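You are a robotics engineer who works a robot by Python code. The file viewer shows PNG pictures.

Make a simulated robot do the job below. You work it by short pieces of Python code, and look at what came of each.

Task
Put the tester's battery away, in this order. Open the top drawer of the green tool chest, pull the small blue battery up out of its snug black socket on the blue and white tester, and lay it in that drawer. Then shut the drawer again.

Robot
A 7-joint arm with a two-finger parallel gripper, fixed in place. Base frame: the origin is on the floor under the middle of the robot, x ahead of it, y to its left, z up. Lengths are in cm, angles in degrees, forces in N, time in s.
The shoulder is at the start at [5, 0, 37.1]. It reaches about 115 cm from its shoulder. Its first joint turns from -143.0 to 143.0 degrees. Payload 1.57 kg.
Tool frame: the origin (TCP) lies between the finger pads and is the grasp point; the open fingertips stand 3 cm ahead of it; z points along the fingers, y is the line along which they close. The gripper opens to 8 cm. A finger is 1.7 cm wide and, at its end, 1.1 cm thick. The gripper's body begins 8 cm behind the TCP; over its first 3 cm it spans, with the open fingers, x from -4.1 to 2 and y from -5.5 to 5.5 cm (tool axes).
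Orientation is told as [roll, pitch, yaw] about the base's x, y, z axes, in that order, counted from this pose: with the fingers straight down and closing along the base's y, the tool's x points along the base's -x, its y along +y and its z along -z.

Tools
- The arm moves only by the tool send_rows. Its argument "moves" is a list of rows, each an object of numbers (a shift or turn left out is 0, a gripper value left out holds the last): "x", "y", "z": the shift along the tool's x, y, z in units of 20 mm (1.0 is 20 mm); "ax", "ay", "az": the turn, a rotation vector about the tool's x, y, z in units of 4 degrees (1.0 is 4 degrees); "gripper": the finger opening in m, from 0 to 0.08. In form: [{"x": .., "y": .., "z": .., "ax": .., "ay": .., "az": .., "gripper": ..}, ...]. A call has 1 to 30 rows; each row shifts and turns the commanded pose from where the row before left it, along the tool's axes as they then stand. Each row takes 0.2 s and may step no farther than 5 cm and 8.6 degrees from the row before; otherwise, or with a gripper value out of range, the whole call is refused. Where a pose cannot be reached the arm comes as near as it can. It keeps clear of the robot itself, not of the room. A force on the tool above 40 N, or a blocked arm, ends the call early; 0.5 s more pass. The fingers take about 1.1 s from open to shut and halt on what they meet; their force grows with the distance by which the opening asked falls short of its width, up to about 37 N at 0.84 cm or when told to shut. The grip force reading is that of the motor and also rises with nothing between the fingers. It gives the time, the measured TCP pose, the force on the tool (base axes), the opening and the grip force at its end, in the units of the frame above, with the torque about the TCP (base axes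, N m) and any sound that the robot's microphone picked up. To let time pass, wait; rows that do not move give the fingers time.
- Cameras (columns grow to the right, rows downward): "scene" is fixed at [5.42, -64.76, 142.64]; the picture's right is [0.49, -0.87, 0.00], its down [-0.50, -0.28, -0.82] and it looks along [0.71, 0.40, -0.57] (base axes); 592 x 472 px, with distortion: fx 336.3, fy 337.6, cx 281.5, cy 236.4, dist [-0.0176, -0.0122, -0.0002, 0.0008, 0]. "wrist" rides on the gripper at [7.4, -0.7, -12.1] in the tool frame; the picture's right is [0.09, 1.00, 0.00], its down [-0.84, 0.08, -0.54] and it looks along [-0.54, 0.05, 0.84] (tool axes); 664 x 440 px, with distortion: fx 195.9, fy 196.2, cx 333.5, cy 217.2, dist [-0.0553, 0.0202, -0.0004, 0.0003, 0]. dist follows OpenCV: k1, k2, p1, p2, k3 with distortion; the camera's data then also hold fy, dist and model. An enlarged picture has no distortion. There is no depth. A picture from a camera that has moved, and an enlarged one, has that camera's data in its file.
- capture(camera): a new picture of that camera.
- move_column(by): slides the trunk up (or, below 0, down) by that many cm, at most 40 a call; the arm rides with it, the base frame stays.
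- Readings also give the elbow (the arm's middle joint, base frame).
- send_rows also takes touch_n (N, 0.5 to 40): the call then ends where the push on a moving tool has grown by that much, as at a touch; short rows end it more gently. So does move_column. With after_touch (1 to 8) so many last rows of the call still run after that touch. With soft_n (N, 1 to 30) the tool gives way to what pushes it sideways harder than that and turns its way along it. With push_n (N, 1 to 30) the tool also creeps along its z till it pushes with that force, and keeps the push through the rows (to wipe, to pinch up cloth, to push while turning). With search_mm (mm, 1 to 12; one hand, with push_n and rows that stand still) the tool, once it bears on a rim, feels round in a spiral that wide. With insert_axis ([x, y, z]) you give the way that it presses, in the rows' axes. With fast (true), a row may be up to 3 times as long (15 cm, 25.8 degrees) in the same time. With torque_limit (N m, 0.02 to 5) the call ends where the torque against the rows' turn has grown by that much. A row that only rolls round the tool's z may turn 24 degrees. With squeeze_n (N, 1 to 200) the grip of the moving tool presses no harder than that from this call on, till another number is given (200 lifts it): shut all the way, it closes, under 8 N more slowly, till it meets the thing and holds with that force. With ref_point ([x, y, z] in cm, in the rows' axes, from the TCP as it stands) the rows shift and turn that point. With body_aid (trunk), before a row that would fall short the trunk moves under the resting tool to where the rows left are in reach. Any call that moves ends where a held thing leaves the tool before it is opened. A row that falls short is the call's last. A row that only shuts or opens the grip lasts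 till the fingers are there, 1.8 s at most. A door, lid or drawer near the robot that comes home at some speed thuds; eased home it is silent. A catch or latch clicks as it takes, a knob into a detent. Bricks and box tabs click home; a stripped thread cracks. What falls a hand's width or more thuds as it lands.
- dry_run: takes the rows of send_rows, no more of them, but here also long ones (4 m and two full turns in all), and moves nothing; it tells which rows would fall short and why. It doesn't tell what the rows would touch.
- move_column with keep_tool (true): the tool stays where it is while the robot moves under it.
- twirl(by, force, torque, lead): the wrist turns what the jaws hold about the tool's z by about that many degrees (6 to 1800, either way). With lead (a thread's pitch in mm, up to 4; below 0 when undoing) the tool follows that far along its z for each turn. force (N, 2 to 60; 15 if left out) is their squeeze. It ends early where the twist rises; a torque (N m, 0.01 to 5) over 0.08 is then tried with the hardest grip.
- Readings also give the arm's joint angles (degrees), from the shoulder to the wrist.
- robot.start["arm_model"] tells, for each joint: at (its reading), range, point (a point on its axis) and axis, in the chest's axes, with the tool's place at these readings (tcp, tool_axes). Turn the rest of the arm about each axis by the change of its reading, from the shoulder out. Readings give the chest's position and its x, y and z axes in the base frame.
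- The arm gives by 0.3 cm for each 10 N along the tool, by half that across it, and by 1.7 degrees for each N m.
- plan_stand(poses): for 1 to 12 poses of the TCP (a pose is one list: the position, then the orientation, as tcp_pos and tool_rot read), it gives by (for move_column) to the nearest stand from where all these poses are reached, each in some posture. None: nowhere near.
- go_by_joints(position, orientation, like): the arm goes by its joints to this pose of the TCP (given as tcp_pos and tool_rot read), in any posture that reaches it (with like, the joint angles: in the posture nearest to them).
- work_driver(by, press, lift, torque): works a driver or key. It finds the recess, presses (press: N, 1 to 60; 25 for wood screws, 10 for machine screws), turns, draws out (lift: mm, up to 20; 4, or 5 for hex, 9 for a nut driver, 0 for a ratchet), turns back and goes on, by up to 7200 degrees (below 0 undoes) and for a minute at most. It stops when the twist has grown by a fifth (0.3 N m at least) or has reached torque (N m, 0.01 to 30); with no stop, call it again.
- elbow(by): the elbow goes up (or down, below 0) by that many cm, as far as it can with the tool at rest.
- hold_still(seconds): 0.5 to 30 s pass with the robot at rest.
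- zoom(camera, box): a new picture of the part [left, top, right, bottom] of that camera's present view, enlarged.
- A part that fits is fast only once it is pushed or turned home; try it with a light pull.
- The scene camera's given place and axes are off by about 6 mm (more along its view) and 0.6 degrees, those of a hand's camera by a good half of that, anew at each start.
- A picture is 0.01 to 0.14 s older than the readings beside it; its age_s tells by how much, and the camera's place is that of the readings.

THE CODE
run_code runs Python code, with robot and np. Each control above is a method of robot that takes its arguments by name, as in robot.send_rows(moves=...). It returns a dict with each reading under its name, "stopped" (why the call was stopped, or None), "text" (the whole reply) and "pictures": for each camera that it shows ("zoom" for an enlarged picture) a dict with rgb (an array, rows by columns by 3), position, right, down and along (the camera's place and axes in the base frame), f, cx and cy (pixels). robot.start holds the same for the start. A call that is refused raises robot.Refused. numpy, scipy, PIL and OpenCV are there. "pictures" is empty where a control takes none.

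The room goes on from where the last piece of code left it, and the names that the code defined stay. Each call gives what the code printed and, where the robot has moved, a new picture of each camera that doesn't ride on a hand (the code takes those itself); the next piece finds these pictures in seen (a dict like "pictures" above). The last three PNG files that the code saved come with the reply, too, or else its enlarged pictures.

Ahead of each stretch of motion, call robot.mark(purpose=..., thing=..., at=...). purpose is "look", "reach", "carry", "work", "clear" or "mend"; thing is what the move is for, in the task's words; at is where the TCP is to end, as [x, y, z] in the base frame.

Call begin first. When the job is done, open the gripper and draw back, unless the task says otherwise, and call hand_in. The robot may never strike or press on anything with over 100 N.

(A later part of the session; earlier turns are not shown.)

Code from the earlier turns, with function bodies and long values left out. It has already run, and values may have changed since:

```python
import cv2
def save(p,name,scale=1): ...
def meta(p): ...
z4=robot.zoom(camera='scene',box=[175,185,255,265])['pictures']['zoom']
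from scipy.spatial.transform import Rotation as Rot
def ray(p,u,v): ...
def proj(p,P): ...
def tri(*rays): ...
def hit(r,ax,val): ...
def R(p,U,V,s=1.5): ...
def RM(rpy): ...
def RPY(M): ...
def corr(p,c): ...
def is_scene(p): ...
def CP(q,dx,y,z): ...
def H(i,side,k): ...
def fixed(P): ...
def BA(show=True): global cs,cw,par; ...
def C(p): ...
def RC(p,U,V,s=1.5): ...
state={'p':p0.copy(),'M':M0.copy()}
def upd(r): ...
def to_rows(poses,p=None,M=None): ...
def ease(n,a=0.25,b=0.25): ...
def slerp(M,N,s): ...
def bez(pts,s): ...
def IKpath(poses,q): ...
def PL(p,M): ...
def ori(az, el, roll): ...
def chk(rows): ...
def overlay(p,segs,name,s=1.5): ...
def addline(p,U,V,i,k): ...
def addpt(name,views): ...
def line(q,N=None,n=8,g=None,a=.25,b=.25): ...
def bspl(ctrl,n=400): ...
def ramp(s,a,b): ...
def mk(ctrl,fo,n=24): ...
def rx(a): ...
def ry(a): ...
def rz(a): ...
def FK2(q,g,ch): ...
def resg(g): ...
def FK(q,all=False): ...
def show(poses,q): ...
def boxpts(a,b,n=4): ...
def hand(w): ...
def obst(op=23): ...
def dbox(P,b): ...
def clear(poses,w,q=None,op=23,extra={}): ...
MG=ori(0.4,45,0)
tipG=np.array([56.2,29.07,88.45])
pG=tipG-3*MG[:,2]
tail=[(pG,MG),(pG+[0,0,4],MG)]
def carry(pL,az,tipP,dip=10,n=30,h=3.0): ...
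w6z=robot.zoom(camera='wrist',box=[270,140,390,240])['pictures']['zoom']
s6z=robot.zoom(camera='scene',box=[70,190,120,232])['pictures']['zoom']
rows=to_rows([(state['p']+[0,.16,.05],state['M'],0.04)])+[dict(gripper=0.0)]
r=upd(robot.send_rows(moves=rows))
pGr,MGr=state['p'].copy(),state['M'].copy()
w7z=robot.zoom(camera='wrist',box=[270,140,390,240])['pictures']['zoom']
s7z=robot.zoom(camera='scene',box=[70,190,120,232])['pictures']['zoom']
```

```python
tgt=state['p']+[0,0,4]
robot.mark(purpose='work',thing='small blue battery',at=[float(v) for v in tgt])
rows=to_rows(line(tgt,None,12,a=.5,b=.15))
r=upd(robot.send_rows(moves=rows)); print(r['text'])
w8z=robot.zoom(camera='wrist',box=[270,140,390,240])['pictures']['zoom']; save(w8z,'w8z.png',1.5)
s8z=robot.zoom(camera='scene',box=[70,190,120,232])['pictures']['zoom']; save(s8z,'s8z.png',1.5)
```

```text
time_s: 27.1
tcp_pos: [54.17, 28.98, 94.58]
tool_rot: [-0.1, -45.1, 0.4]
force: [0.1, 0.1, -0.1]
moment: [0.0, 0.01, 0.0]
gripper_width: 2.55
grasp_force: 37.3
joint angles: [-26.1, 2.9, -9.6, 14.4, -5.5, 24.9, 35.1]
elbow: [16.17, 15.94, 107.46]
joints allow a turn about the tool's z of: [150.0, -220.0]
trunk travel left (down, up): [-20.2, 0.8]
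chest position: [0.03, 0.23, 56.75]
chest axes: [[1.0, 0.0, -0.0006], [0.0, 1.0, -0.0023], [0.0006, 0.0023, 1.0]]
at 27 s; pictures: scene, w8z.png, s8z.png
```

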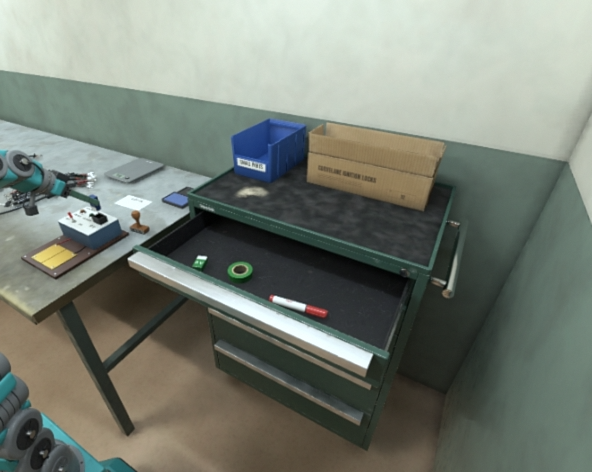

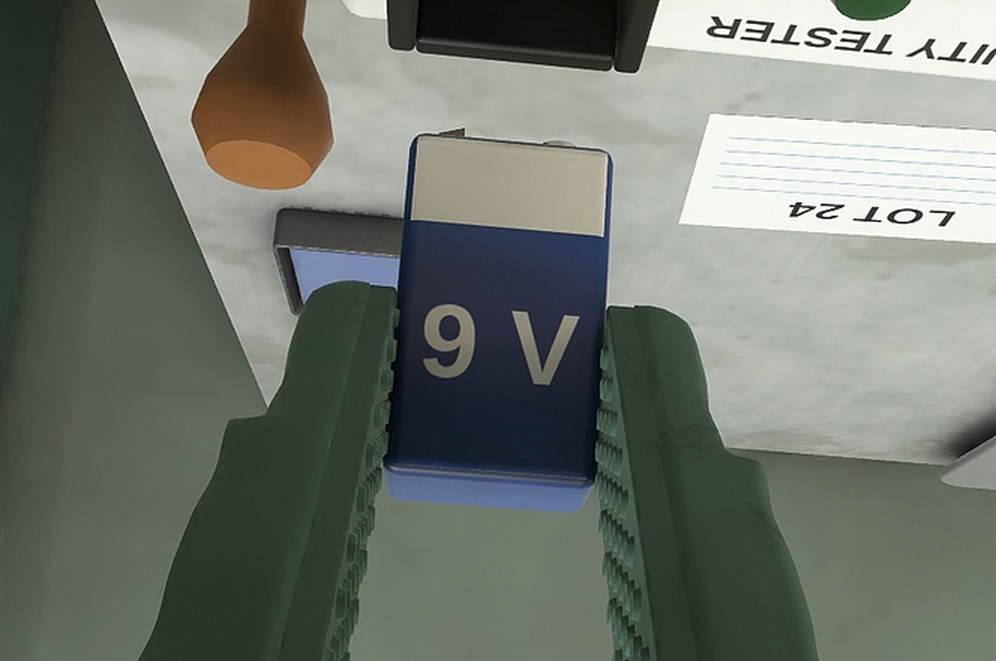

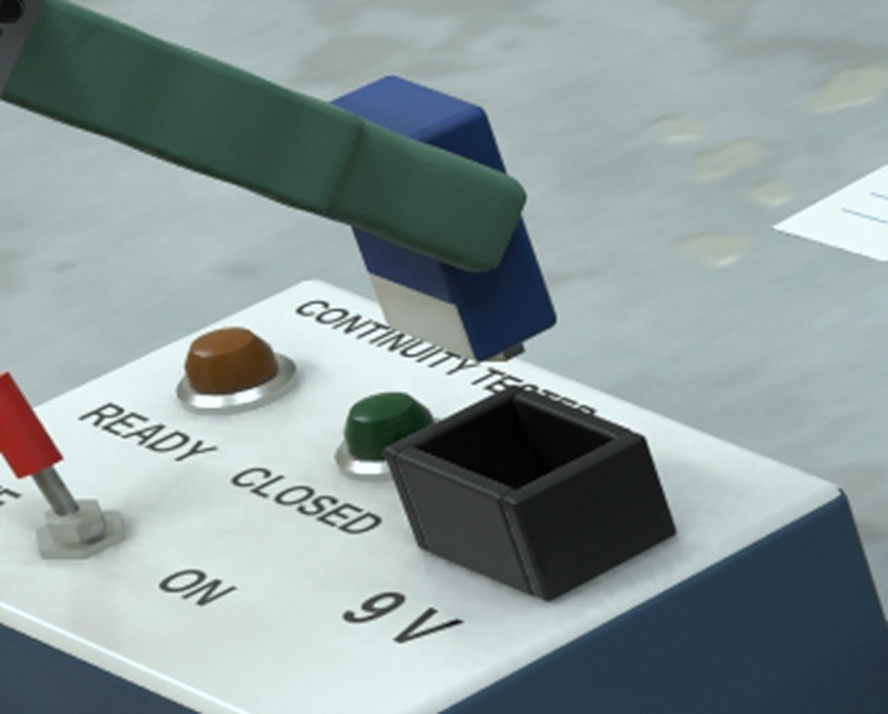

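```python
batT=(boxpts([55.23,27.7,85.3],[56.97,30.35,90.2])-pGr)@MGr
_hand=hand
def hand(w):
    d=_hand(w)
    if holding: d['bat']=batT
    return d
holding=True
things={'gbat':([52.5,-16,85],[58.3,-10,87.3]),'tape':([54.7,-27.2,85],[60.8,-21,87.5]),'marker':([53,-49.5,85],[57.3,-34.5,87.2]),'floor':([46,-63,84],[100,-2,85.5])}
qc=state['r']['joint angles']
c,pP,MPl=carry(state['p'],-45,[62.3,-35,86.3],6,n=30,h=2.0)
rows=to_rows(c); chk(rows); print(pP, 'battery lowest',(pP+batT@MPl.T)[:,2].min(),'xmax',(pP+batT@MPl.T)[:,0].max())
print(robot.dry_run(moves=rows)['text'])
clear(c+[(pP,MPl)],2.6,qc,extra=things)
for hn,pts in hand(4).items(): print(hn,sorted((round(float(dbox(pP+pts@MPl.T,b)),1),on) for on,b in {**obst(),**things}.items())[:4])
```

```text
max step 2.986799393380345 6.191652723699577 30
[ 60.8  -33.5   88.42] battery lowest 85.52136659797402 xmax 65.38749169314842
every row is in reach
1 [54.17 28.91 94.82] (4.7, 'bat', 'tester') (6.3, 'fing', 'switch') ((19.8, 'switch'), array([-26.,   3., -10.,  14.,  -6.,  25.,  34.]))
2 [54.17 28.59 95.49] (5.3, 'bat', 'tester') (6.9, 'fing', 'switch') ((20.3, 'switch'), array([-26.,   3.,  -9.,  14.,  -7.,  25.,  31.]))
3 [54.16 27.81 96.46] (6.2, 'bat', 'tester') (7.9, 'bat', 'stamp') ((21.3, 'switch'), array([-26.,   3.,  -9.,  13.,  -8.,  26.,  26.]))
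4 [54.16 26.42 97.5 ] (7.2, 'bat', 'tester') (8.6, 'bat', 'stamp') ((22.5, 'switch'), array([-26.,   3.,  -9.,  13., -10.,  26.,  20.]))
5 [54.16 24.42 98.5 ] (8.3, 'bat', 'tester') (9.3, 'bat', 'stamp') ((23.5, 'table'), array([-26.,   3.,  -8.,  13., -12.,  27.,  13.]))
6 [54.17 21.83 99.4 ] (10.0, 'bat', 'stamp') (10.0, 'bat', 'tester') ((24.1, 'table'), array([-25.,   2.,  -8.,  14., -14.,  27.,   5.]))
7 [ 54.19  18.94 100.15] (10.8, 'bat', 'stamp') (12.4, 'bat', 'tester') ((24.6, 'table'), array([-24.,   2.,  -7.,  14., -16.,  26.,  -2.]))
8 [ 54.23  16.01 100.73] (12.1, 'bat', 'stamp') (13.8, 'fing', 'stamp') ((25.0, 'table'), array([-24.,   1.,  -6.,  15., -18.,  26., -10.]))
9 [ 54.3   13.06 101.19] (13.0, 'bat', 'sideL') (13.1, 'bat', 'chest') ((24.5, 'front'), array([-23.,   0.,  -5.,  15., -20.,  26., -17.]))
10 [ 54.39  10.1  101.56] (10.8, 'bat', 'sideL') (11.3, 'bat', 'chest') ((23.1, 'front'), array([-22.,   0.,  -4.,  15., -23.,  26., -25.]))
11 [ 54.51   7.13 101.86] (8.6, 'bat', 'sideL') (10.2, 'bat', 'chest') ((21.8, 'front'), array([-21.,  -0.,  -2.,  16., -25.,  26., -32.]))
12 [ 54.67   4.16 102.08] (6.8, 'bat', 'sideL') (8.7, 'fing', 'sideL') ((20.6, 'front'), array([-20.,  -1.,  -1.,  16., -28.,  25., -40.]))
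13 [ 54.86   1.18 102.21] (5.9, 'bat', 'sideL') (7.1, 'fing', 'sideL') ((19.7, 'front'), array([-18.,  -1.,   0.,  16., -30.,  25., -48.]))
14 [ 55.1   -1.8  102.27] (6.4, 'bat', 'sideL') (6.8, 'fing', 'sideL') ((19.0, 'front'), array([-17.,  -1.,   1.,  16., -33.,  25., -55.]))
15 [ 55.37  -4.77 102.24] (6.9, 'fing', 'sideL') (7.8, 'bat', 'sideL') ((18.7, 'front'), array([-16.,  -1.,   3.,  16., -35.,  25., -63.]))
16 [ 55.68  -7.74 102.13] (8.4, 'fing', 'sideL') (8.7, 'bat', 'chest') ((18.5, 'front'), array([-15.,  -1.,   4.,  16., -37.,  25., -71.]))
17 [ 56.03 -10.7  101.94] (8.3, 'bat', 'chest') (9.3, 'fing', 'chest') ((18.3, 'front'), array([-14.,  -0.,   5.,  16., -40.,  25., -79.]))
18 [ 56.42 -13.65 101.68] (7.8, 'bat', 'chest') (8.8, 'fing', 'chest') ((18.1, 'front'), array([-12.,  -0.,   7.,  15., -42.,  25., -87.]))
19 [ 56.86 -16.58 101.33] (7.2, 'bat', 'chest') (8.2, 'fing', 'chest') ((17.8, 'front'), array([-11.,   0.,   8.,  15., -44.,  25., -95.]))
20 [ 57.33 -19.49 100.85] (6.6, 'bat', 'chest') (7.6, 'fing', 'chest') ((17.5, 'front'), array([ -10.,    1.,    9.,   14.,  -45.,   25., -104.]))
21 [ 57.84 -22.35 100.16] (6.0, 'bat', 'chest') (6.9, 'fing', 'chest') ((16.9, 'front'), array([  -9.,    1.,   10.,   14.,  -47.,   25., -112.]))
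22 [ 58.39 -25.12  99.19] (5.4, 'bat', 'chest') (6.3, 'fing', 'chest') ((16.1, 'front'), array([  -8.,    2.,   11.,   13.,  -48.,   25., -121.]))
23 [ 58.97 -27.71  97.83] (4.9, 'bat', 'chest') (5.6, 'fing', 'chest') ((15.1, 'front'), array([  -7.,    3.,   12.,   13.,  -49.,   25., -128.]))
24 [ 59.48 -29.72  96.28] (4.3, 'bat', 'chest') (5.1, 'fing', 'chest') ((13.9, 'front'), array([  -6.,    3.,   13.,   12.,  -50.,   24., -135.]))
25 [ 59.91 -31.18  94.71] (3.9, 'bat', 'chest') (4.7, 'fing', 'chest') ((12.8, 'front'), array([  -6.,    4.,   14.,   12.,  -51.,   24., -141.]))
26 [ 60.25 -32.18  93.26] (3.6, 'bat', 'chest') (3.9, 'fing', 'marker') ((11.8, 'front'), array([  -5.,    4.,   14.,   13.,  -52.,   24., -146.]))
27 [ 60.5  -32.83  92.05] (3.2, 'bat', 'marker') (3.3, 'fing', 'marker') ((11.1, 'front'), array([  -5.,    4.,   14.,   13.,  -53.,   24., -150.]))
28 [ 60.67 -33.22  91.16] (2.8, 'bat', 'floor') (2.8, 'bat', 'marker') ((10.5, 'front'), array([  -5.,    5.,   15.,   13.,  -53.,   24., -150.]))
29 [ 60.77 -33.43  90.61] (2.2, 'bat', 'floor') (2.4, 'fing', 'floor') ((10.1, 'front'), array([  -4.,    5.,   15.,   13.,  -54.,   23., -149.]))
30 [ 60.8  -33.5   90.42] (2.0, 'bat', 'floor') (2.2, 'fing', 'floor') ((10.0, 'front'), array([  -4.,    5.,   15.,   13.,  -54.,   23., -149.]))
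31 [ 60.8  -33.5   88.42] (0.0, 'bat', 'floor') (0.2, 'fing', 'floor') ((8.5, 'front'), array([  -3.,    4.,   16.,   15.,  -56.,   22., -146.]))
fing [(0.2, 'floor'), (1.1, 'marker'), (3.4, 'chest'), (3.4, 'tape')]
body [(2.3, 'tape'), (2.8, 'front'), (4.3, 'floor'), (4.3, 'handle')]
cam [(7.9, 'chest'), (11.7, 'front'), (12.0, 'tape'), (12.5, 'marker')]
bat [(0.0, 'floor'), (2.7, 'marker'), (3.1, 'chest'), (5.7, 'tape')]
at 27 s; pictures: scene
```

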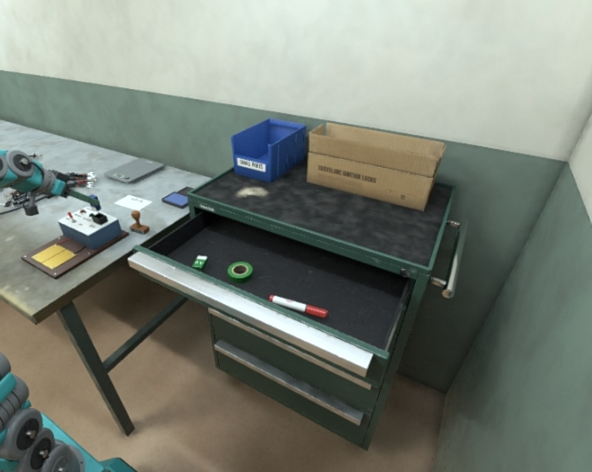

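```python
c,pP,MPl=carry(state['p'],-47,[62.7,-35,86.3],6,n=27,h=2.0)
rows=to_rows(c); chk(rows)
t=robot.dry_run(moves=to_rows(c+[(pP-[0,0,1],MPl)]))['text']; print(t)
if t.startswith('every'):
    robot.mark(purpose='carry',thing='small blue battery',at=[float(v) for v in pP])
    r=upd(robot.send_rows(moves=rows)); print(pP,RPY(MPl)); print(r['text'])
    w9=robot.capture(camera='wrist')['pictures']['wrist']; save(w9,'w9.png',1.5)
    s9z=robot.zoom(camera='scene',box=[180,210,350,340])['pictures']['zoom']; save(s9z,'s9z.png',1.5)
```

```text
max step 3.319369677294525 6.831719641071014 27
every row is in reach
[ 61.25 -33.45  88.42] [ -0.  45. 133.]
time_s: 33.7
tcp_pos: [61.07, -33.37, 90.28]
tool_rot: [-0.1, 45.0, 132.6]
force: [0.6, -0.5, -0.6]
moment: [0.01, 0.01, 0.01]
gripper_width: 2.55
grasp_force: 37.0
joint angles: [-10.2, 4.2, 17.0, 12.6, -60.8, 24.2, -145.5]
elbow: [26.01, -13.09, 104.09]
joints allow a turn about the tool's z of: [320.0, -20.0]
trunk travel left (down, up): [-20.2, 0.8]
chest position: [-0.04, 0.04, 56.71]
chest axes: [[1.0, 0.0, -0.0013], [0.0, 1.0, 0.0001], [0.0013, -0.0001, 1.0]]
at 34 s; pictures: scene, w9.png, s9z.png
```

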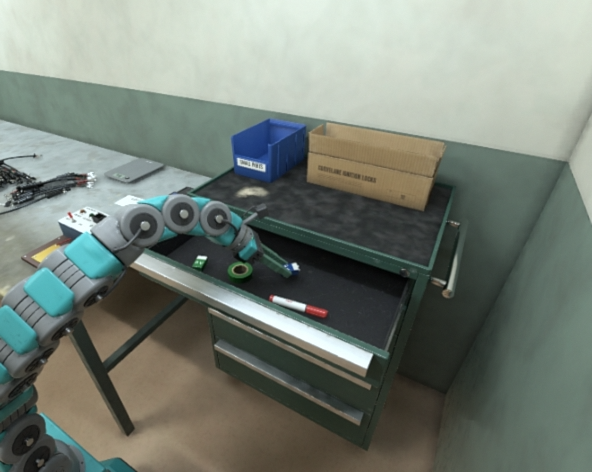

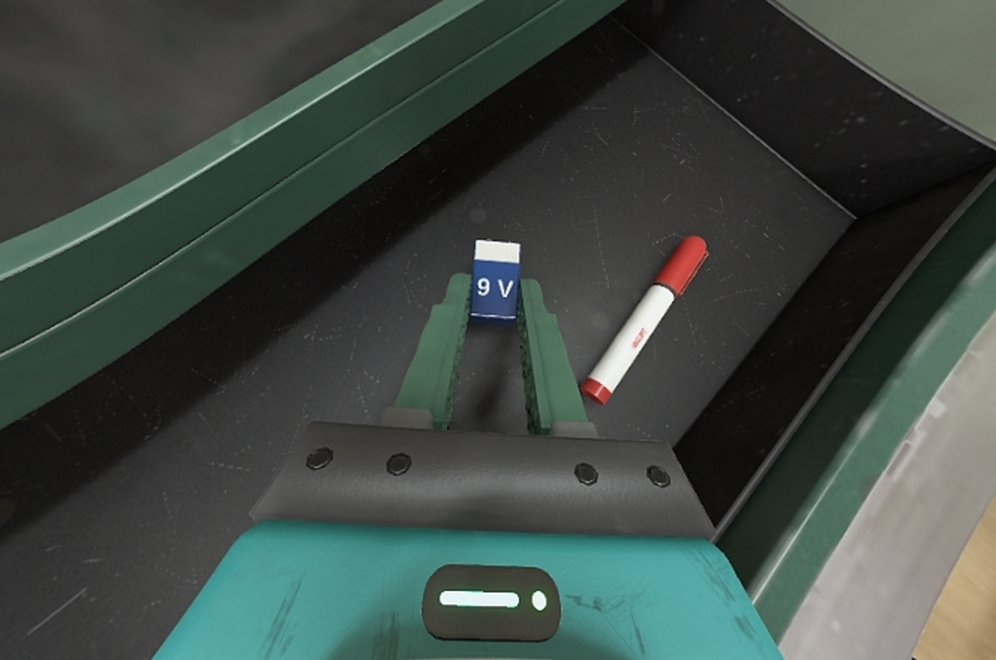

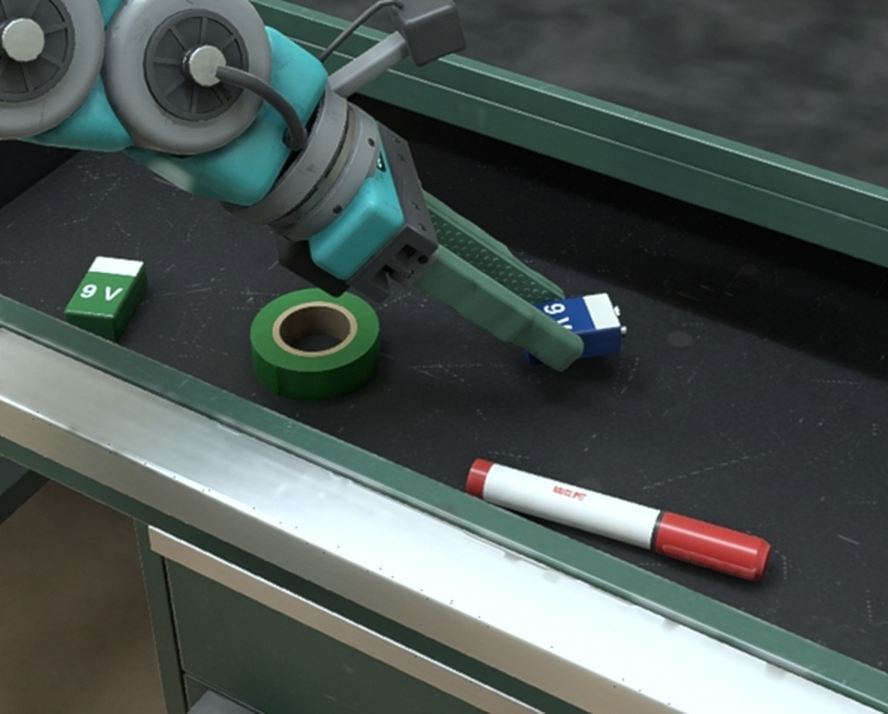

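```python
fl=tri(RC(s9z,678,338),RC(w9,478,215)); print('spot',fl,'marker band',tri(RC(s9z,658,530),RC(w9,665,288)))
low=(state['p']+batT@state['M'].T)[:,2].min(); gap=low-fl[0][2]; print('gap',gap)
assert 1.0<gap<3.0
steps=[.3,.4]+[(gap-.9)/3]*3+[.15]*6
poses=[(state['p']-[0,0,d],state['M']) for d in np.cumsum(steps)]
robot.mark(purpose='carry',thing='small blue battery',at=[float(v) for v in state['p']-[0,0,gap]])
r=upd(robot.send_rows(moves=to_rows(poses),touch_n=3)); print(r['text'])
s10z=robot.zoom(camera='scene',box=[225,235,325,315])['pictures']['zoom']; save(s10z,'s10z.png',1.5)
w10z=robot.zoom(camera='wrist',box=[270,140,390,240])['pictures']['zoom']; save(w10z,'w10z.png',1.5)
```

```text
spot (array([ 67.93, -38.84,  85.57]), [0.04899570361494463, 0.048995703614917]) marker band (array([ 55.27, -44.12,  86.49]), [0.22830163842646556, 0.22830163842645895])
gap 1.810647226242068
time_s: 36.4
tcp_pos: [61.1, -33.54, 88.24]
tool_rot: [0.0, 45.1, 132.7]
force: [-0.2, 0.2, 0.1]
moment: [-0.02, 0.01, -0.04]
gripper_width: 2.55
grasp_force: 37.6
joint angles: [-8.1, 3.9, 17.2, 14.3, -61.9, 23.1, -141.9]
elbow: [25.56, -13.74, 103.7]
joints allow a turn about the tool's z of: [330.0, -30.0]
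trunk travel left (down, up): [-20.2, 0.8]
chest position: [-0.04, 0.03, 56.71]
chest axes: [[1.0, 0.0, -0.0013], [0.0, 1.0, 0.0001], [0.0013, -0.0001, 1.0]]
stopped in row 11: the force on the tool changed by as much as was asked; the commanded pose now lies on the row's line, as far along as the tool got
at 36 s; pictures: scene, s10z.png, w10z.png
```

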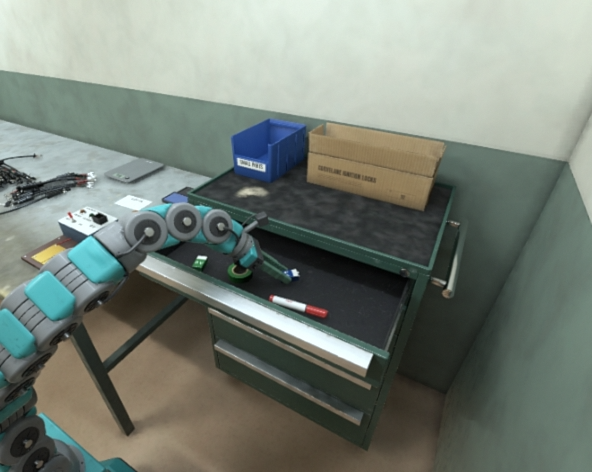

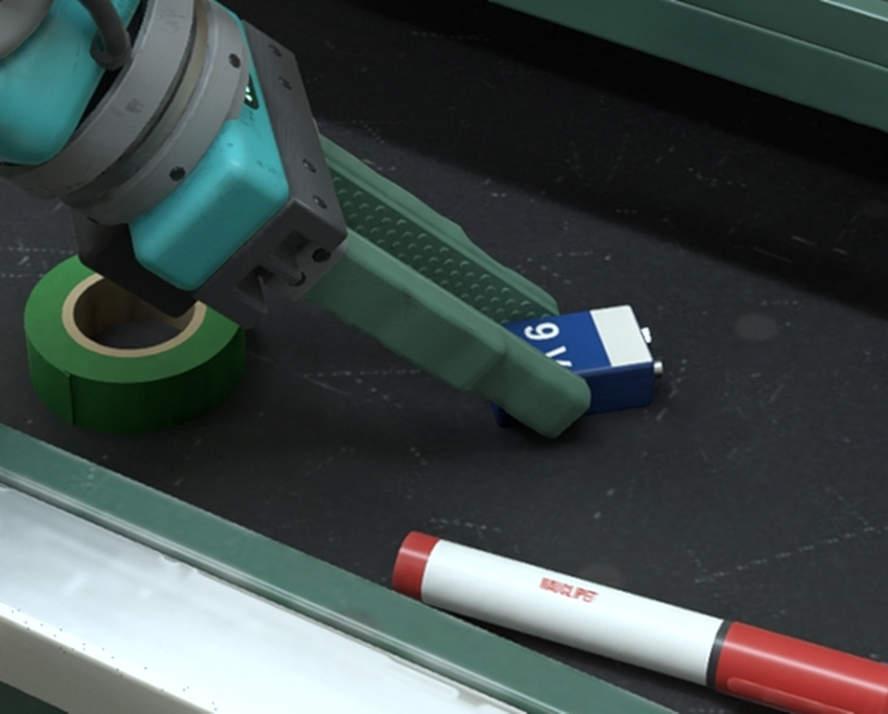

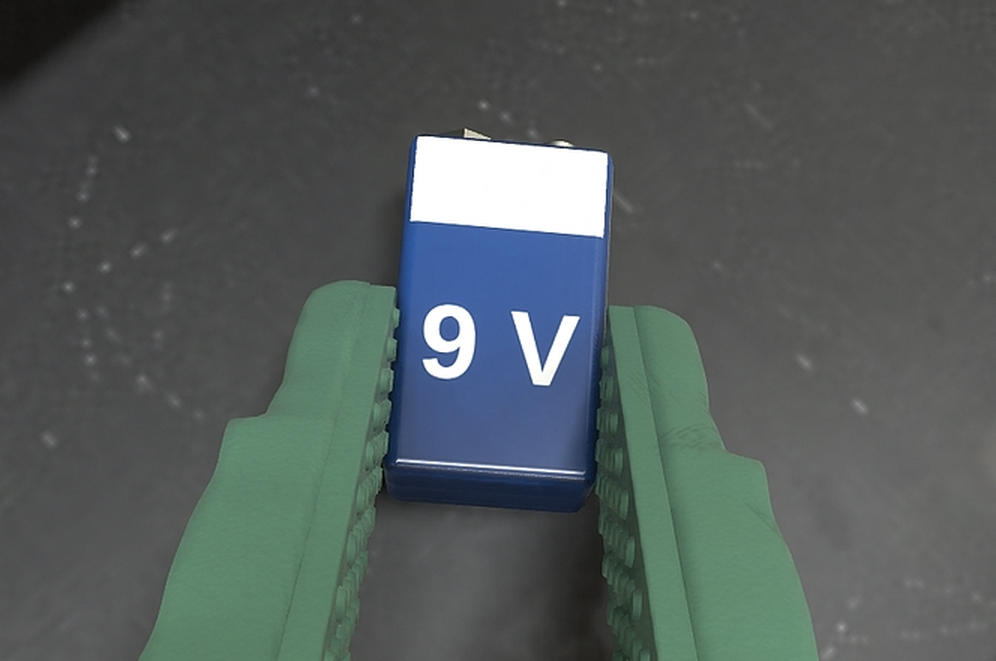

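```python
holding=False
pc,Mc=state['p'].copy(),state['M'].copy(); qc=state['r']['joint angles']; chest=np.array(state['r']['chest position'])
tipc=np.array([[x,y,3] for x in (-.85,.85) for y in (-.7,.7)])
def pushpose(Mh,x,y=-32,z=91.65):
    P=tipc@Mh.T; k=P[:,0]>P[:,0].max()-.05
    c=P[k].mean(0); return np.array([x-P[:,0].max(),y-c[1],z-c[2]])
def wayout(Mh,n=20):
    e=pushpose(Mh,41.0)
    f,L=bspl([pc,pc+[-2,1.5,6],[52,-31,100],[41,-31,99.5],[e[0]-3,e[1],97],[e[0]-2.5,e[1],e[2]],e])
    return [(f(s),slerp(Mc,Mh,ramp(s,.12,.88))) for s in ease(n,.25,.3)]
for az,el,ro in [(0,0,-90),(0,15,-90),(0,20,-90),(-10,20,-110),(-15,20,-120),(-20,25,-135),(-25,25,-150),(-30,30,-180),(-10,15,-90)]:
    Mh=ori(az,el,ro); po=wayout(Mh)+[(pushpose(Mh,x),Mh) for x in (45,50,55,60,66)]
    Q=IKpath(po,qc)
    print((az,el,ro),round(np.degrees(Rot.from_matrix(Mc.T@Mh).magnitude())),np.round(Q[19]),np.round(Q[-1]),robot.dry_run(moves=to_rows(po))['text'][:150])
```

```text
(0, 0, -90) 90 [  61.   -4.   36.   29.   14.   12. -172.] [  10.   -0.   36.   22.   10.    4. -172.] would fall short: row 17, 18, 19, 20, 21, 22 (row 17: joint 3, 7 at its end (1 is at the shoulder); short by 1.6 cm and 0.0 degrees; another posture o
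(0, 15, -90) 80 [  47.   -6.   36.   26.  -17.   15. -142.] [  10.    1.   28.   19.  -10.    9. -138.] every row is in reach
(0, 20, -90) 77 [  38.   -7.   36.   24.  -29.   17. -130.] [   3.    1.   28.   17.  -22.   12. -127.] every row is in reach
(-10, 20, -110) 62 [  40.   -8.   36.   26.  -44.   14. -131.] [   6.    0.   25.   19.  -40.    9. -121.] every row is in reach
(-15, 20, -120) 55 [  39.   -9.   35.   27.  -55.   13. -128.] [   6.    0.   24.   20.  -54.    8. -114.] every row is in reach
(-20, 25, -135) 41 [  32.  -10.   33.   28.  -68.   16. -125.] [  -1.   -0.   23.   20.  -68.   12. -112.] every row is in reach
(-25, 25, -150) 32 [  32.  -10.   31.   29.  -73.   15. -129.] [  -1.   -0.   21.   21.  -75.   12. -115.] every row is in reach
(-30, 30, -180) 23 [  21.  -11.   28.   27.  -75.   19. -151.] [  -7.    0.   21.   18.  -73.   16. -146.] every row is in reach
(-10, 15, -90) 81 [  51.   -7.   35.   28.  -30.   11. -124.] [  14.    1.   23.   22.  -25.    5. -112.] every row is in reach
at 36 s; pictures: scene
```

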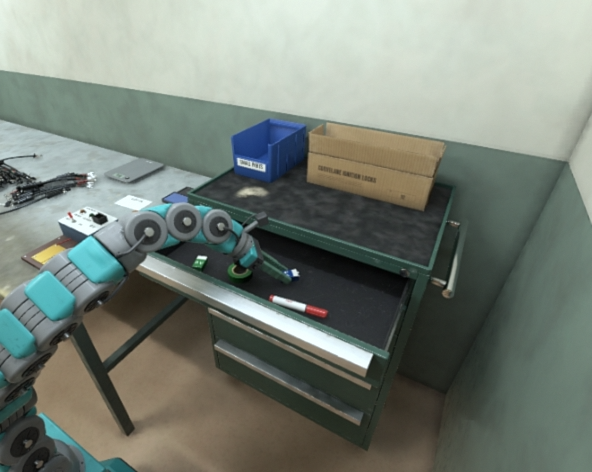

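```python
Mh=ori(-20,22,-135); po=wayout(Mh,18)
po=[(P[0],P[1],0.0 if i>=5 else None) for i,P in enumerate(po)]
clear(po[:8],4,qc,extra=things); clear(po[8:],1.5,None,extra=things)
t=robot.dry_run(moves=to_rows(po+[(pushpose(Mh,x),Mh) for x in (45,50,55,60,66)]))['text']; print(t); chk(to_rows(po))
print(sorted((round(float(dbox(pushpose(Mh,65.3)+pts@Mh.T,obst(0)['chest'])),1),hn) for hn,pts in hand(0).items()))
mind=min(dbox(P[0]+pts@P[1].T,obst()[k]) for P in po[:14] for pts in hand(3).values() for k in ('handle','front','chest')); print('min clearance',mind)
if t.startswith('every') and mind>1.3:
    robot.mark(purpose='clear',thing='small blue battery',at=[float(v) for v in pc])
    r=robot.send_rows(moves=[dict(gripper=0.04)]); print(r['tcp_pos'],r['gripper_width'],r['force'])
    upd(r)
    robot.mark(purpose='reach',thing='top drawer handle',at=[float(v) for v in po[-1][0]])
    r=upd(robot.send_rows(moves=to_rows(po))); print(po[-1][0],RPY(Mh)); print(r['text'])
    w11=robot.capture(camera='wrist')['pictures']['wrist']; save(w11,'w11.png',1.5)
    zd2=robot.zoom(camera='scene',box=[100,180,420,420])['pictures']['zoom']; save(zd2,'zd2.png',1.5)
```

```text
1 [ 61.   -33.47  88.53] (0.3, 'fing', 'floor') (1.3, 'fing', 'marker') ((8.9, 'front'), array([  -8.,    4.,   17.,   14.,  -62.,   23., -142.]))
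2 [ 60.69 -33.26  89.38] (1.2, 'fing', 'floor') (1.4, 'fing', 'marker') ((9.3, 'front'), array([  -9.,    4.,   17.,   14.,  -61.,   24., -143.]))
3 [ 60.08 -32.92  90.78] (1.6, 'fing', 'marker') (2.6, 'fing', 'floor') ((10.0, 'front'), array([  -9.,    4.,   16.,   13.,  -60.,   24., -144.]))
4 [ 59.05 -32.48  92.65] (2.7, 'fing', 'marker') (3.4, 'body', 'front') ((11.1, 'front'), array([  -9.,    3.,   16.,   13.,  -59.,   25., -145.]))
5 [ 57.37 -31.99  94.84] (3.1, 'body', 'front') (4.4, 'body', 'handle') ((12.2, 'front'), array([  -9.,    2.,   16.,   13.,  -59.,   25., -144.]))
6 [ 55.3  -31.61  96.68] (3.8, 'body', 'front') (4.5, 'body', 'handle') ((13.6, 'front'), array([  -8.,    0.,   16.,   14.,  -58.,   24., -141.]))
7 [ 52.89 -31.33  98.08] (4.7, 'fing', 'front') (5.0, 'body', 'front') ((14.8, 'front'), array([  -7.,   -1.,   16.,   15.,  -58.,   24., -139.]))
8 [ 50.25 -31.16  99.01] (3.5, 'fing', 'front') (4.8, 'fing', 'handle') ((15.7, 'handle'), array([  -5.,   -3.,   17.,   17.,  -58.,   23., -136.]))
1 [ 47.48 -31.06  99.46] (3.2, 'fing', 'front') (4.3, 'fing', 'handle') 
2 [ 44.68 -31.03  99.5 ] (3.0, 'fing', 'front') (3.5, 'fing', 'handle') 
3 [ 41.89 -31.07  99.18] (3.2, 'fing', 'handle') (3.7, 'fing', 'front') 
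4 [ 39.18 -31.18  98.5 ] (3.1, 'fing', 'handle') (5.0, 'fing', 'front') 
5 [ 36.78 -31.32  97.09] (3.8, 'fing', 'handle') (6.0, 'fing', 'front') 
6 [ 35.74 -31.42  95.04] (3.4, 'fing', 'handle') (6.3, 'fing', 'front') 
7 [ 36.02 -31.45  93.28] (2.6, 'fing', 'handle') (5.9, 'fing', 'front') 
8 [ 37.02 -31.45  92.48] (1.6, 'fing', 'handle') (4.9, 'fing', 'front') 
9 [ 37.78 -31.45  92.32] (0.8, 'fing', 'handle') (4.1, 'fing', 'front') 
10 [ 38.04 -31.45  92.31] (0.5, 'fing', 'handle') (3.8, 'fing', 'front') 
every row is in reach
max step 2.8044019517112675 4.344034152470457 18
[(2.9, 'fing'), (9.9, 'body'), (14.4, 'cam')]
min clearance 2.7008768321575887
[61.0, -33.37, 88.14] 4.01 [0.2, 0.4, 0.6]
[ 38.04 -31.45  92.31] [-60.26  40.97  90.54]
time_s: 42.0
tcp_pos: [38.04, -31.59, 92.38]
tool_rot: [-60.3, 41.0, 90.7]
force: [0.2, -0.1, 0.6]
moment: [-0.02, 0.04, 0.02]
gripper_width: 0.0
grasp_force: 27.3
joint angles: [39.1, -9.2, 31.4, 28.3, -57.6, 12.5, -132.1]
elbow: [-6.8, -16.09, 97.63]
joints allow a turn about the tool's z of: [180.0, -40.0]
trunk travel left (down, up): [-20.2, 0.8]
chest position: [-0.07, -0.03, 56.73]
chest axes: [[1.0, 0.0, 0.0009], [0.0, 1.0, 0.0], [-0.0009, 0.0, 1.0]]
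at 42 s; pictures: scene, w11.png, zd2.png
```

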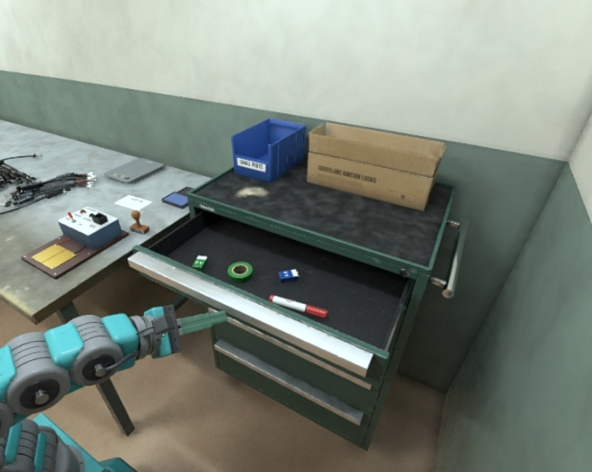

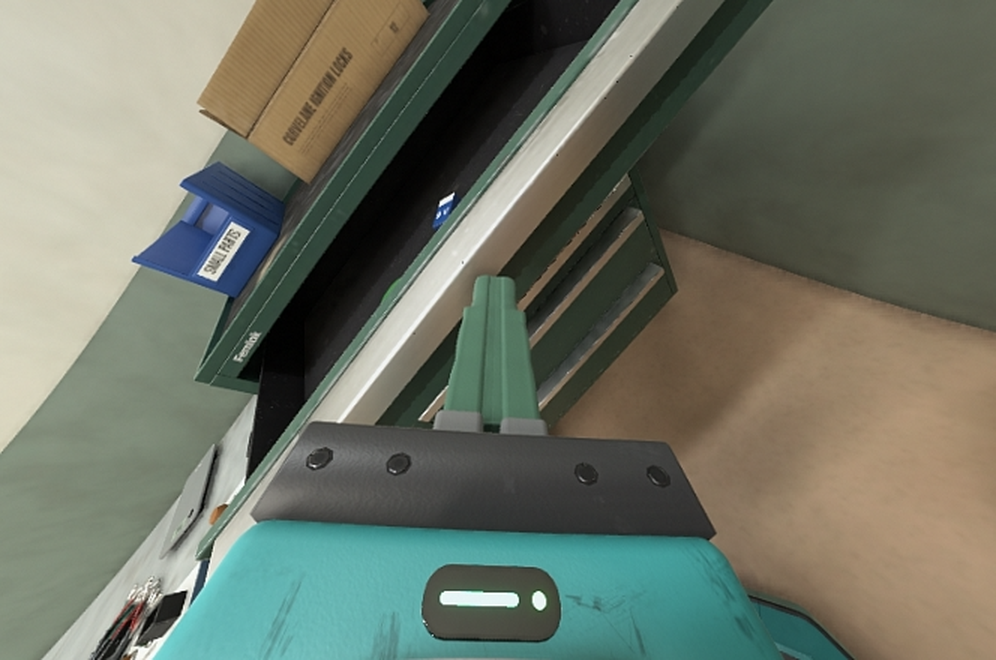

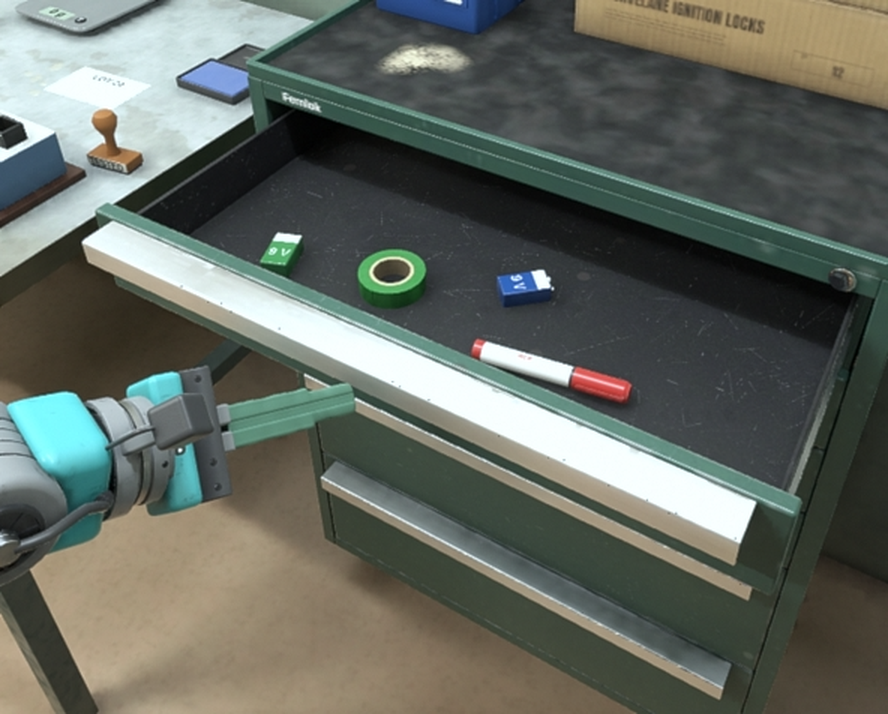

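```python
print(state['p']+tipc@state['M'].T)
home=pushpose(Mh,65.3)
robot.mark(purpose='work',thing='top drawer of the green tool chest',at=[float(v) for v in home])
tgt=state['p']+[23,0,0]
rows=to_rows(line(tgt,None,24,a=.4,b=.3)); chk(rows)
r=upd(robot.send_rows(moves=rows)); print(home); print(r['text'])
za=robot.zoom(camera='scene',box=[360,250,440,330])['pictures']['zoom']; save(za,'za.png',1.5)
w12=robot.capture(camera='wrist')['pictures']['wrist']; save(w12,'w12.png',1.5)
```

```text
[[ 40.99 -31.49  91.16]
 [ 40.31 -32.29  90.24]
 [ 41.01 -32.77  92.27]
 [ 40.32 -33.58  91.36]]
max step 1.4733096085409298 0.0 24
[ 62.34 -31.45  92.31]
time_s: 47.9
tcp_pos: [61.02, -31.54, 92.07]
tool_rot: [-60.1, 41.1, 90.9]
force: [-0.3, 0.4, -0.3]
moment: [-0.01, -0.02, 0.02]
gripper_width: 0.0
grasp_force: 26.4
joint angles: [15.2, 0.2, 16.3, 22.5, -44.1, 7.3, -122.6]
elbow: [15.71, -17.1, 103.19]
joints allow a turn about the tool's z of: [360.0, -60.0]
trunk travel left (down, up): [-20.2, 0.8]
chest position: [0.04, -0.04, 56.62]
chest axes: [[1.0, 0.0, -0.0006], [0.0, 1.0, 0.0002], [0.0006, -0.0002, 1.0]]
heard: click
at 48 s; pictures: scene, za.png, w12.png
```

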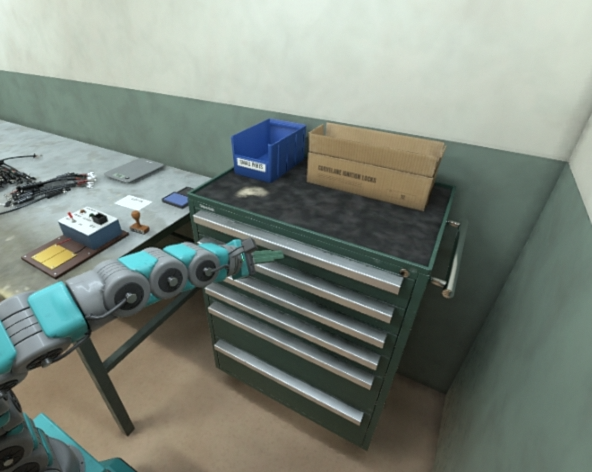

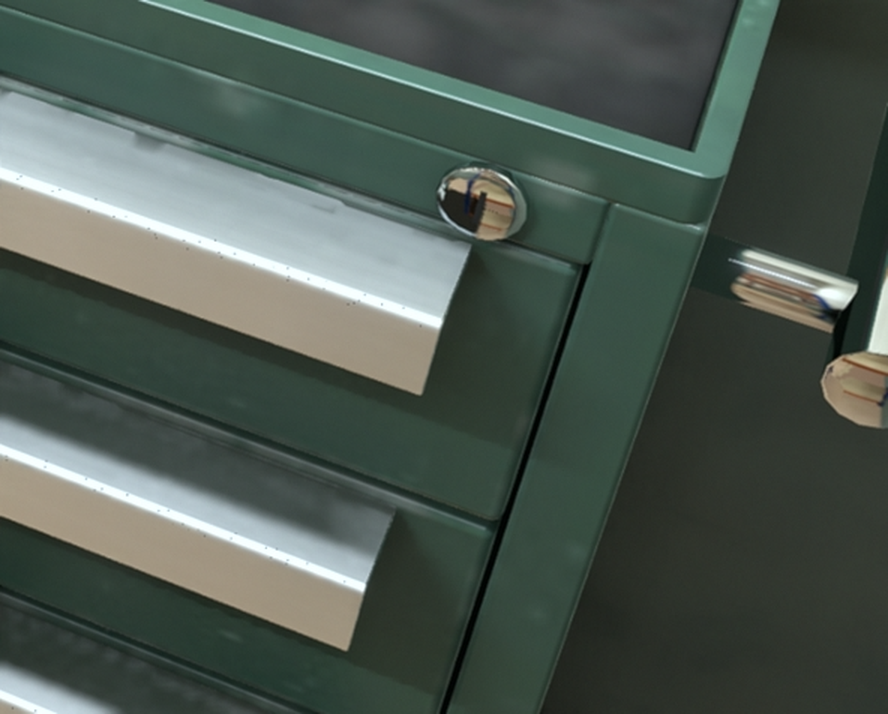

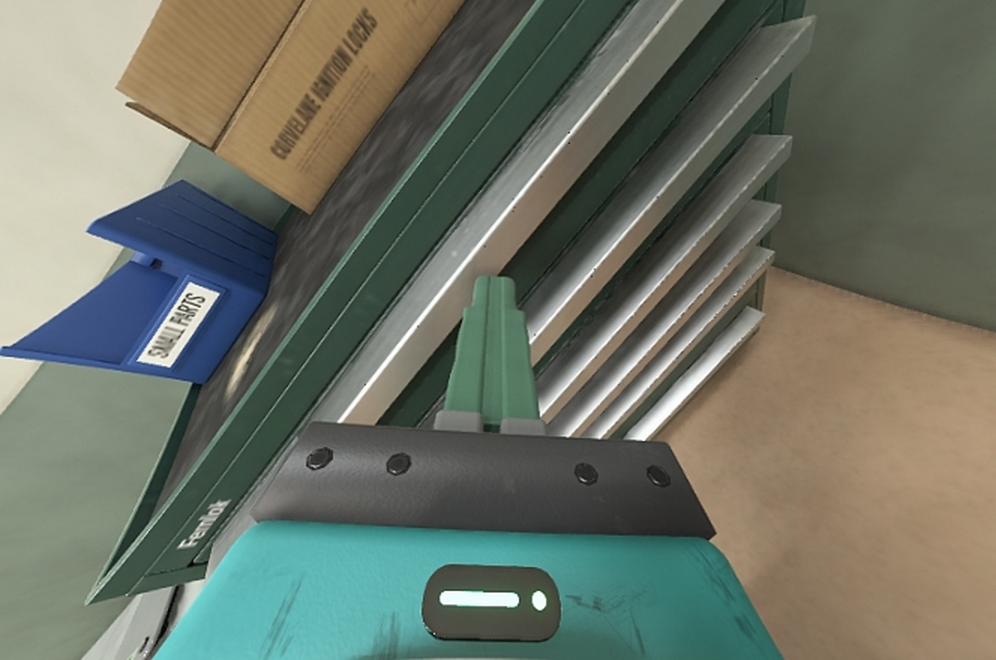

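```python
tgt=state['p']+[-12,2,2]
po=line(tgt,None,8); po=[(P[0],P[1],0.08 if i>=2 else None) for i,P in enumerate(po)]
t=robot.dry_run(moves=to_rows(po))['text']; print(t)
robot.mark(purpose='clear',thing='top drawer of the green tool chest',at=[float(v) for v in tgt])
r=upd(robot.send_rows(moves=to_rows(po))); print(r['text'])
ze=robot.zoom(camera='scene',box=[175,185,255,265])['pictures']['zoom']; save(ze,'ze.png',1.5)
g=lambda p:cv2.cvtColor(p['rgb'],cv2.COLOR_RGB2GRAY).astype(np.float32)[135:260,150:330]
print('handle shift vs start (px)',cv2.phaseCorrelate(g(z4),g(ze)))
zt2=robot.zoom(camera='scene',box=[20,190,130,290])['pictures']['zoom']; save(zt2,'zt2.png',1.5)
```

```text
every row is in reach
time_s: 50.3
tcp_pos: [49.06, -29.61, 94.22]
tool_rot: [-60.3, 40.8, 90.8]
force: [0.6, -0.6, 0.1]
moment: [-0.01, -0.04, -0.02]
gripper_width: 8.02
grasp_force: 0.0
joint angles: [23.8, -5.4, 19.4, 26.2, -47.5, 9.0, -123.7]
elbow: [3.63, -15.4, 103.55]
joints allow a turn about the tool's z of: [360.0, -60.0]
trunk travel left (down, up): [-20.2, 0.8]
chest position: [-0.01, -0.04, 56.62]
chest axes: [[1.0, 0.0, 0.0002], [0.0, 1.0, 0.0001], [-0.0002, -0.0001, 1.0]]
handle shift vs start (px) ((-0.05035918051801502, 0.4819158259245171), 1.0374739290025499)
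at 50 s; pictures: scene, ze.png, zt2.png
```

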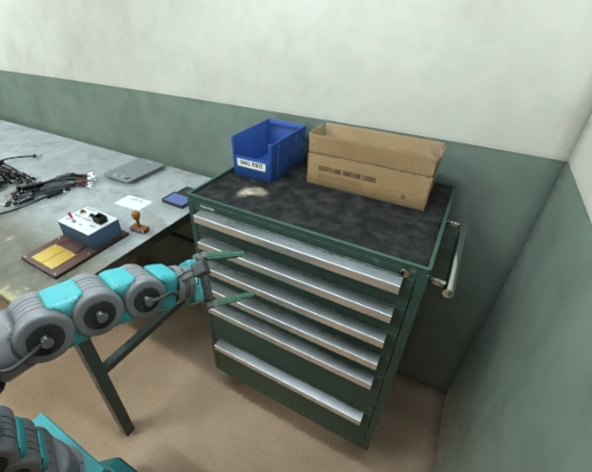

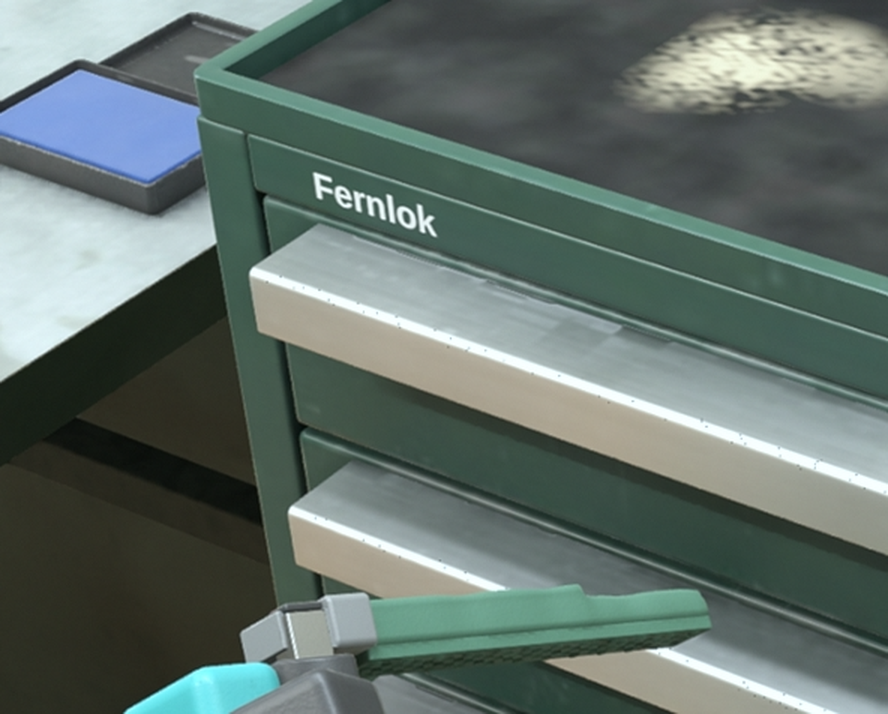

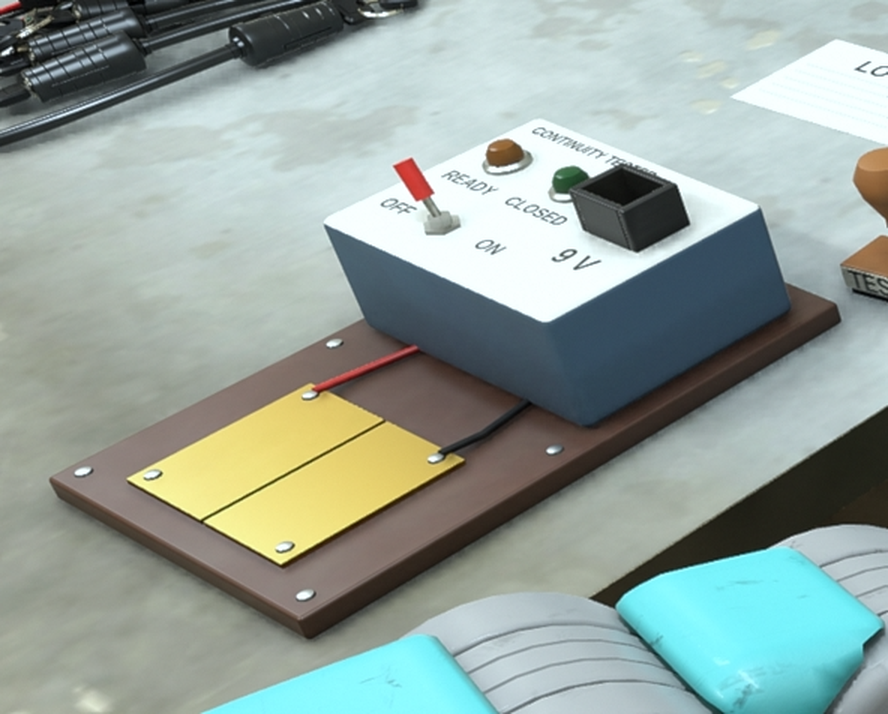

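Request:
hand_in()

```text
Handed in.
```

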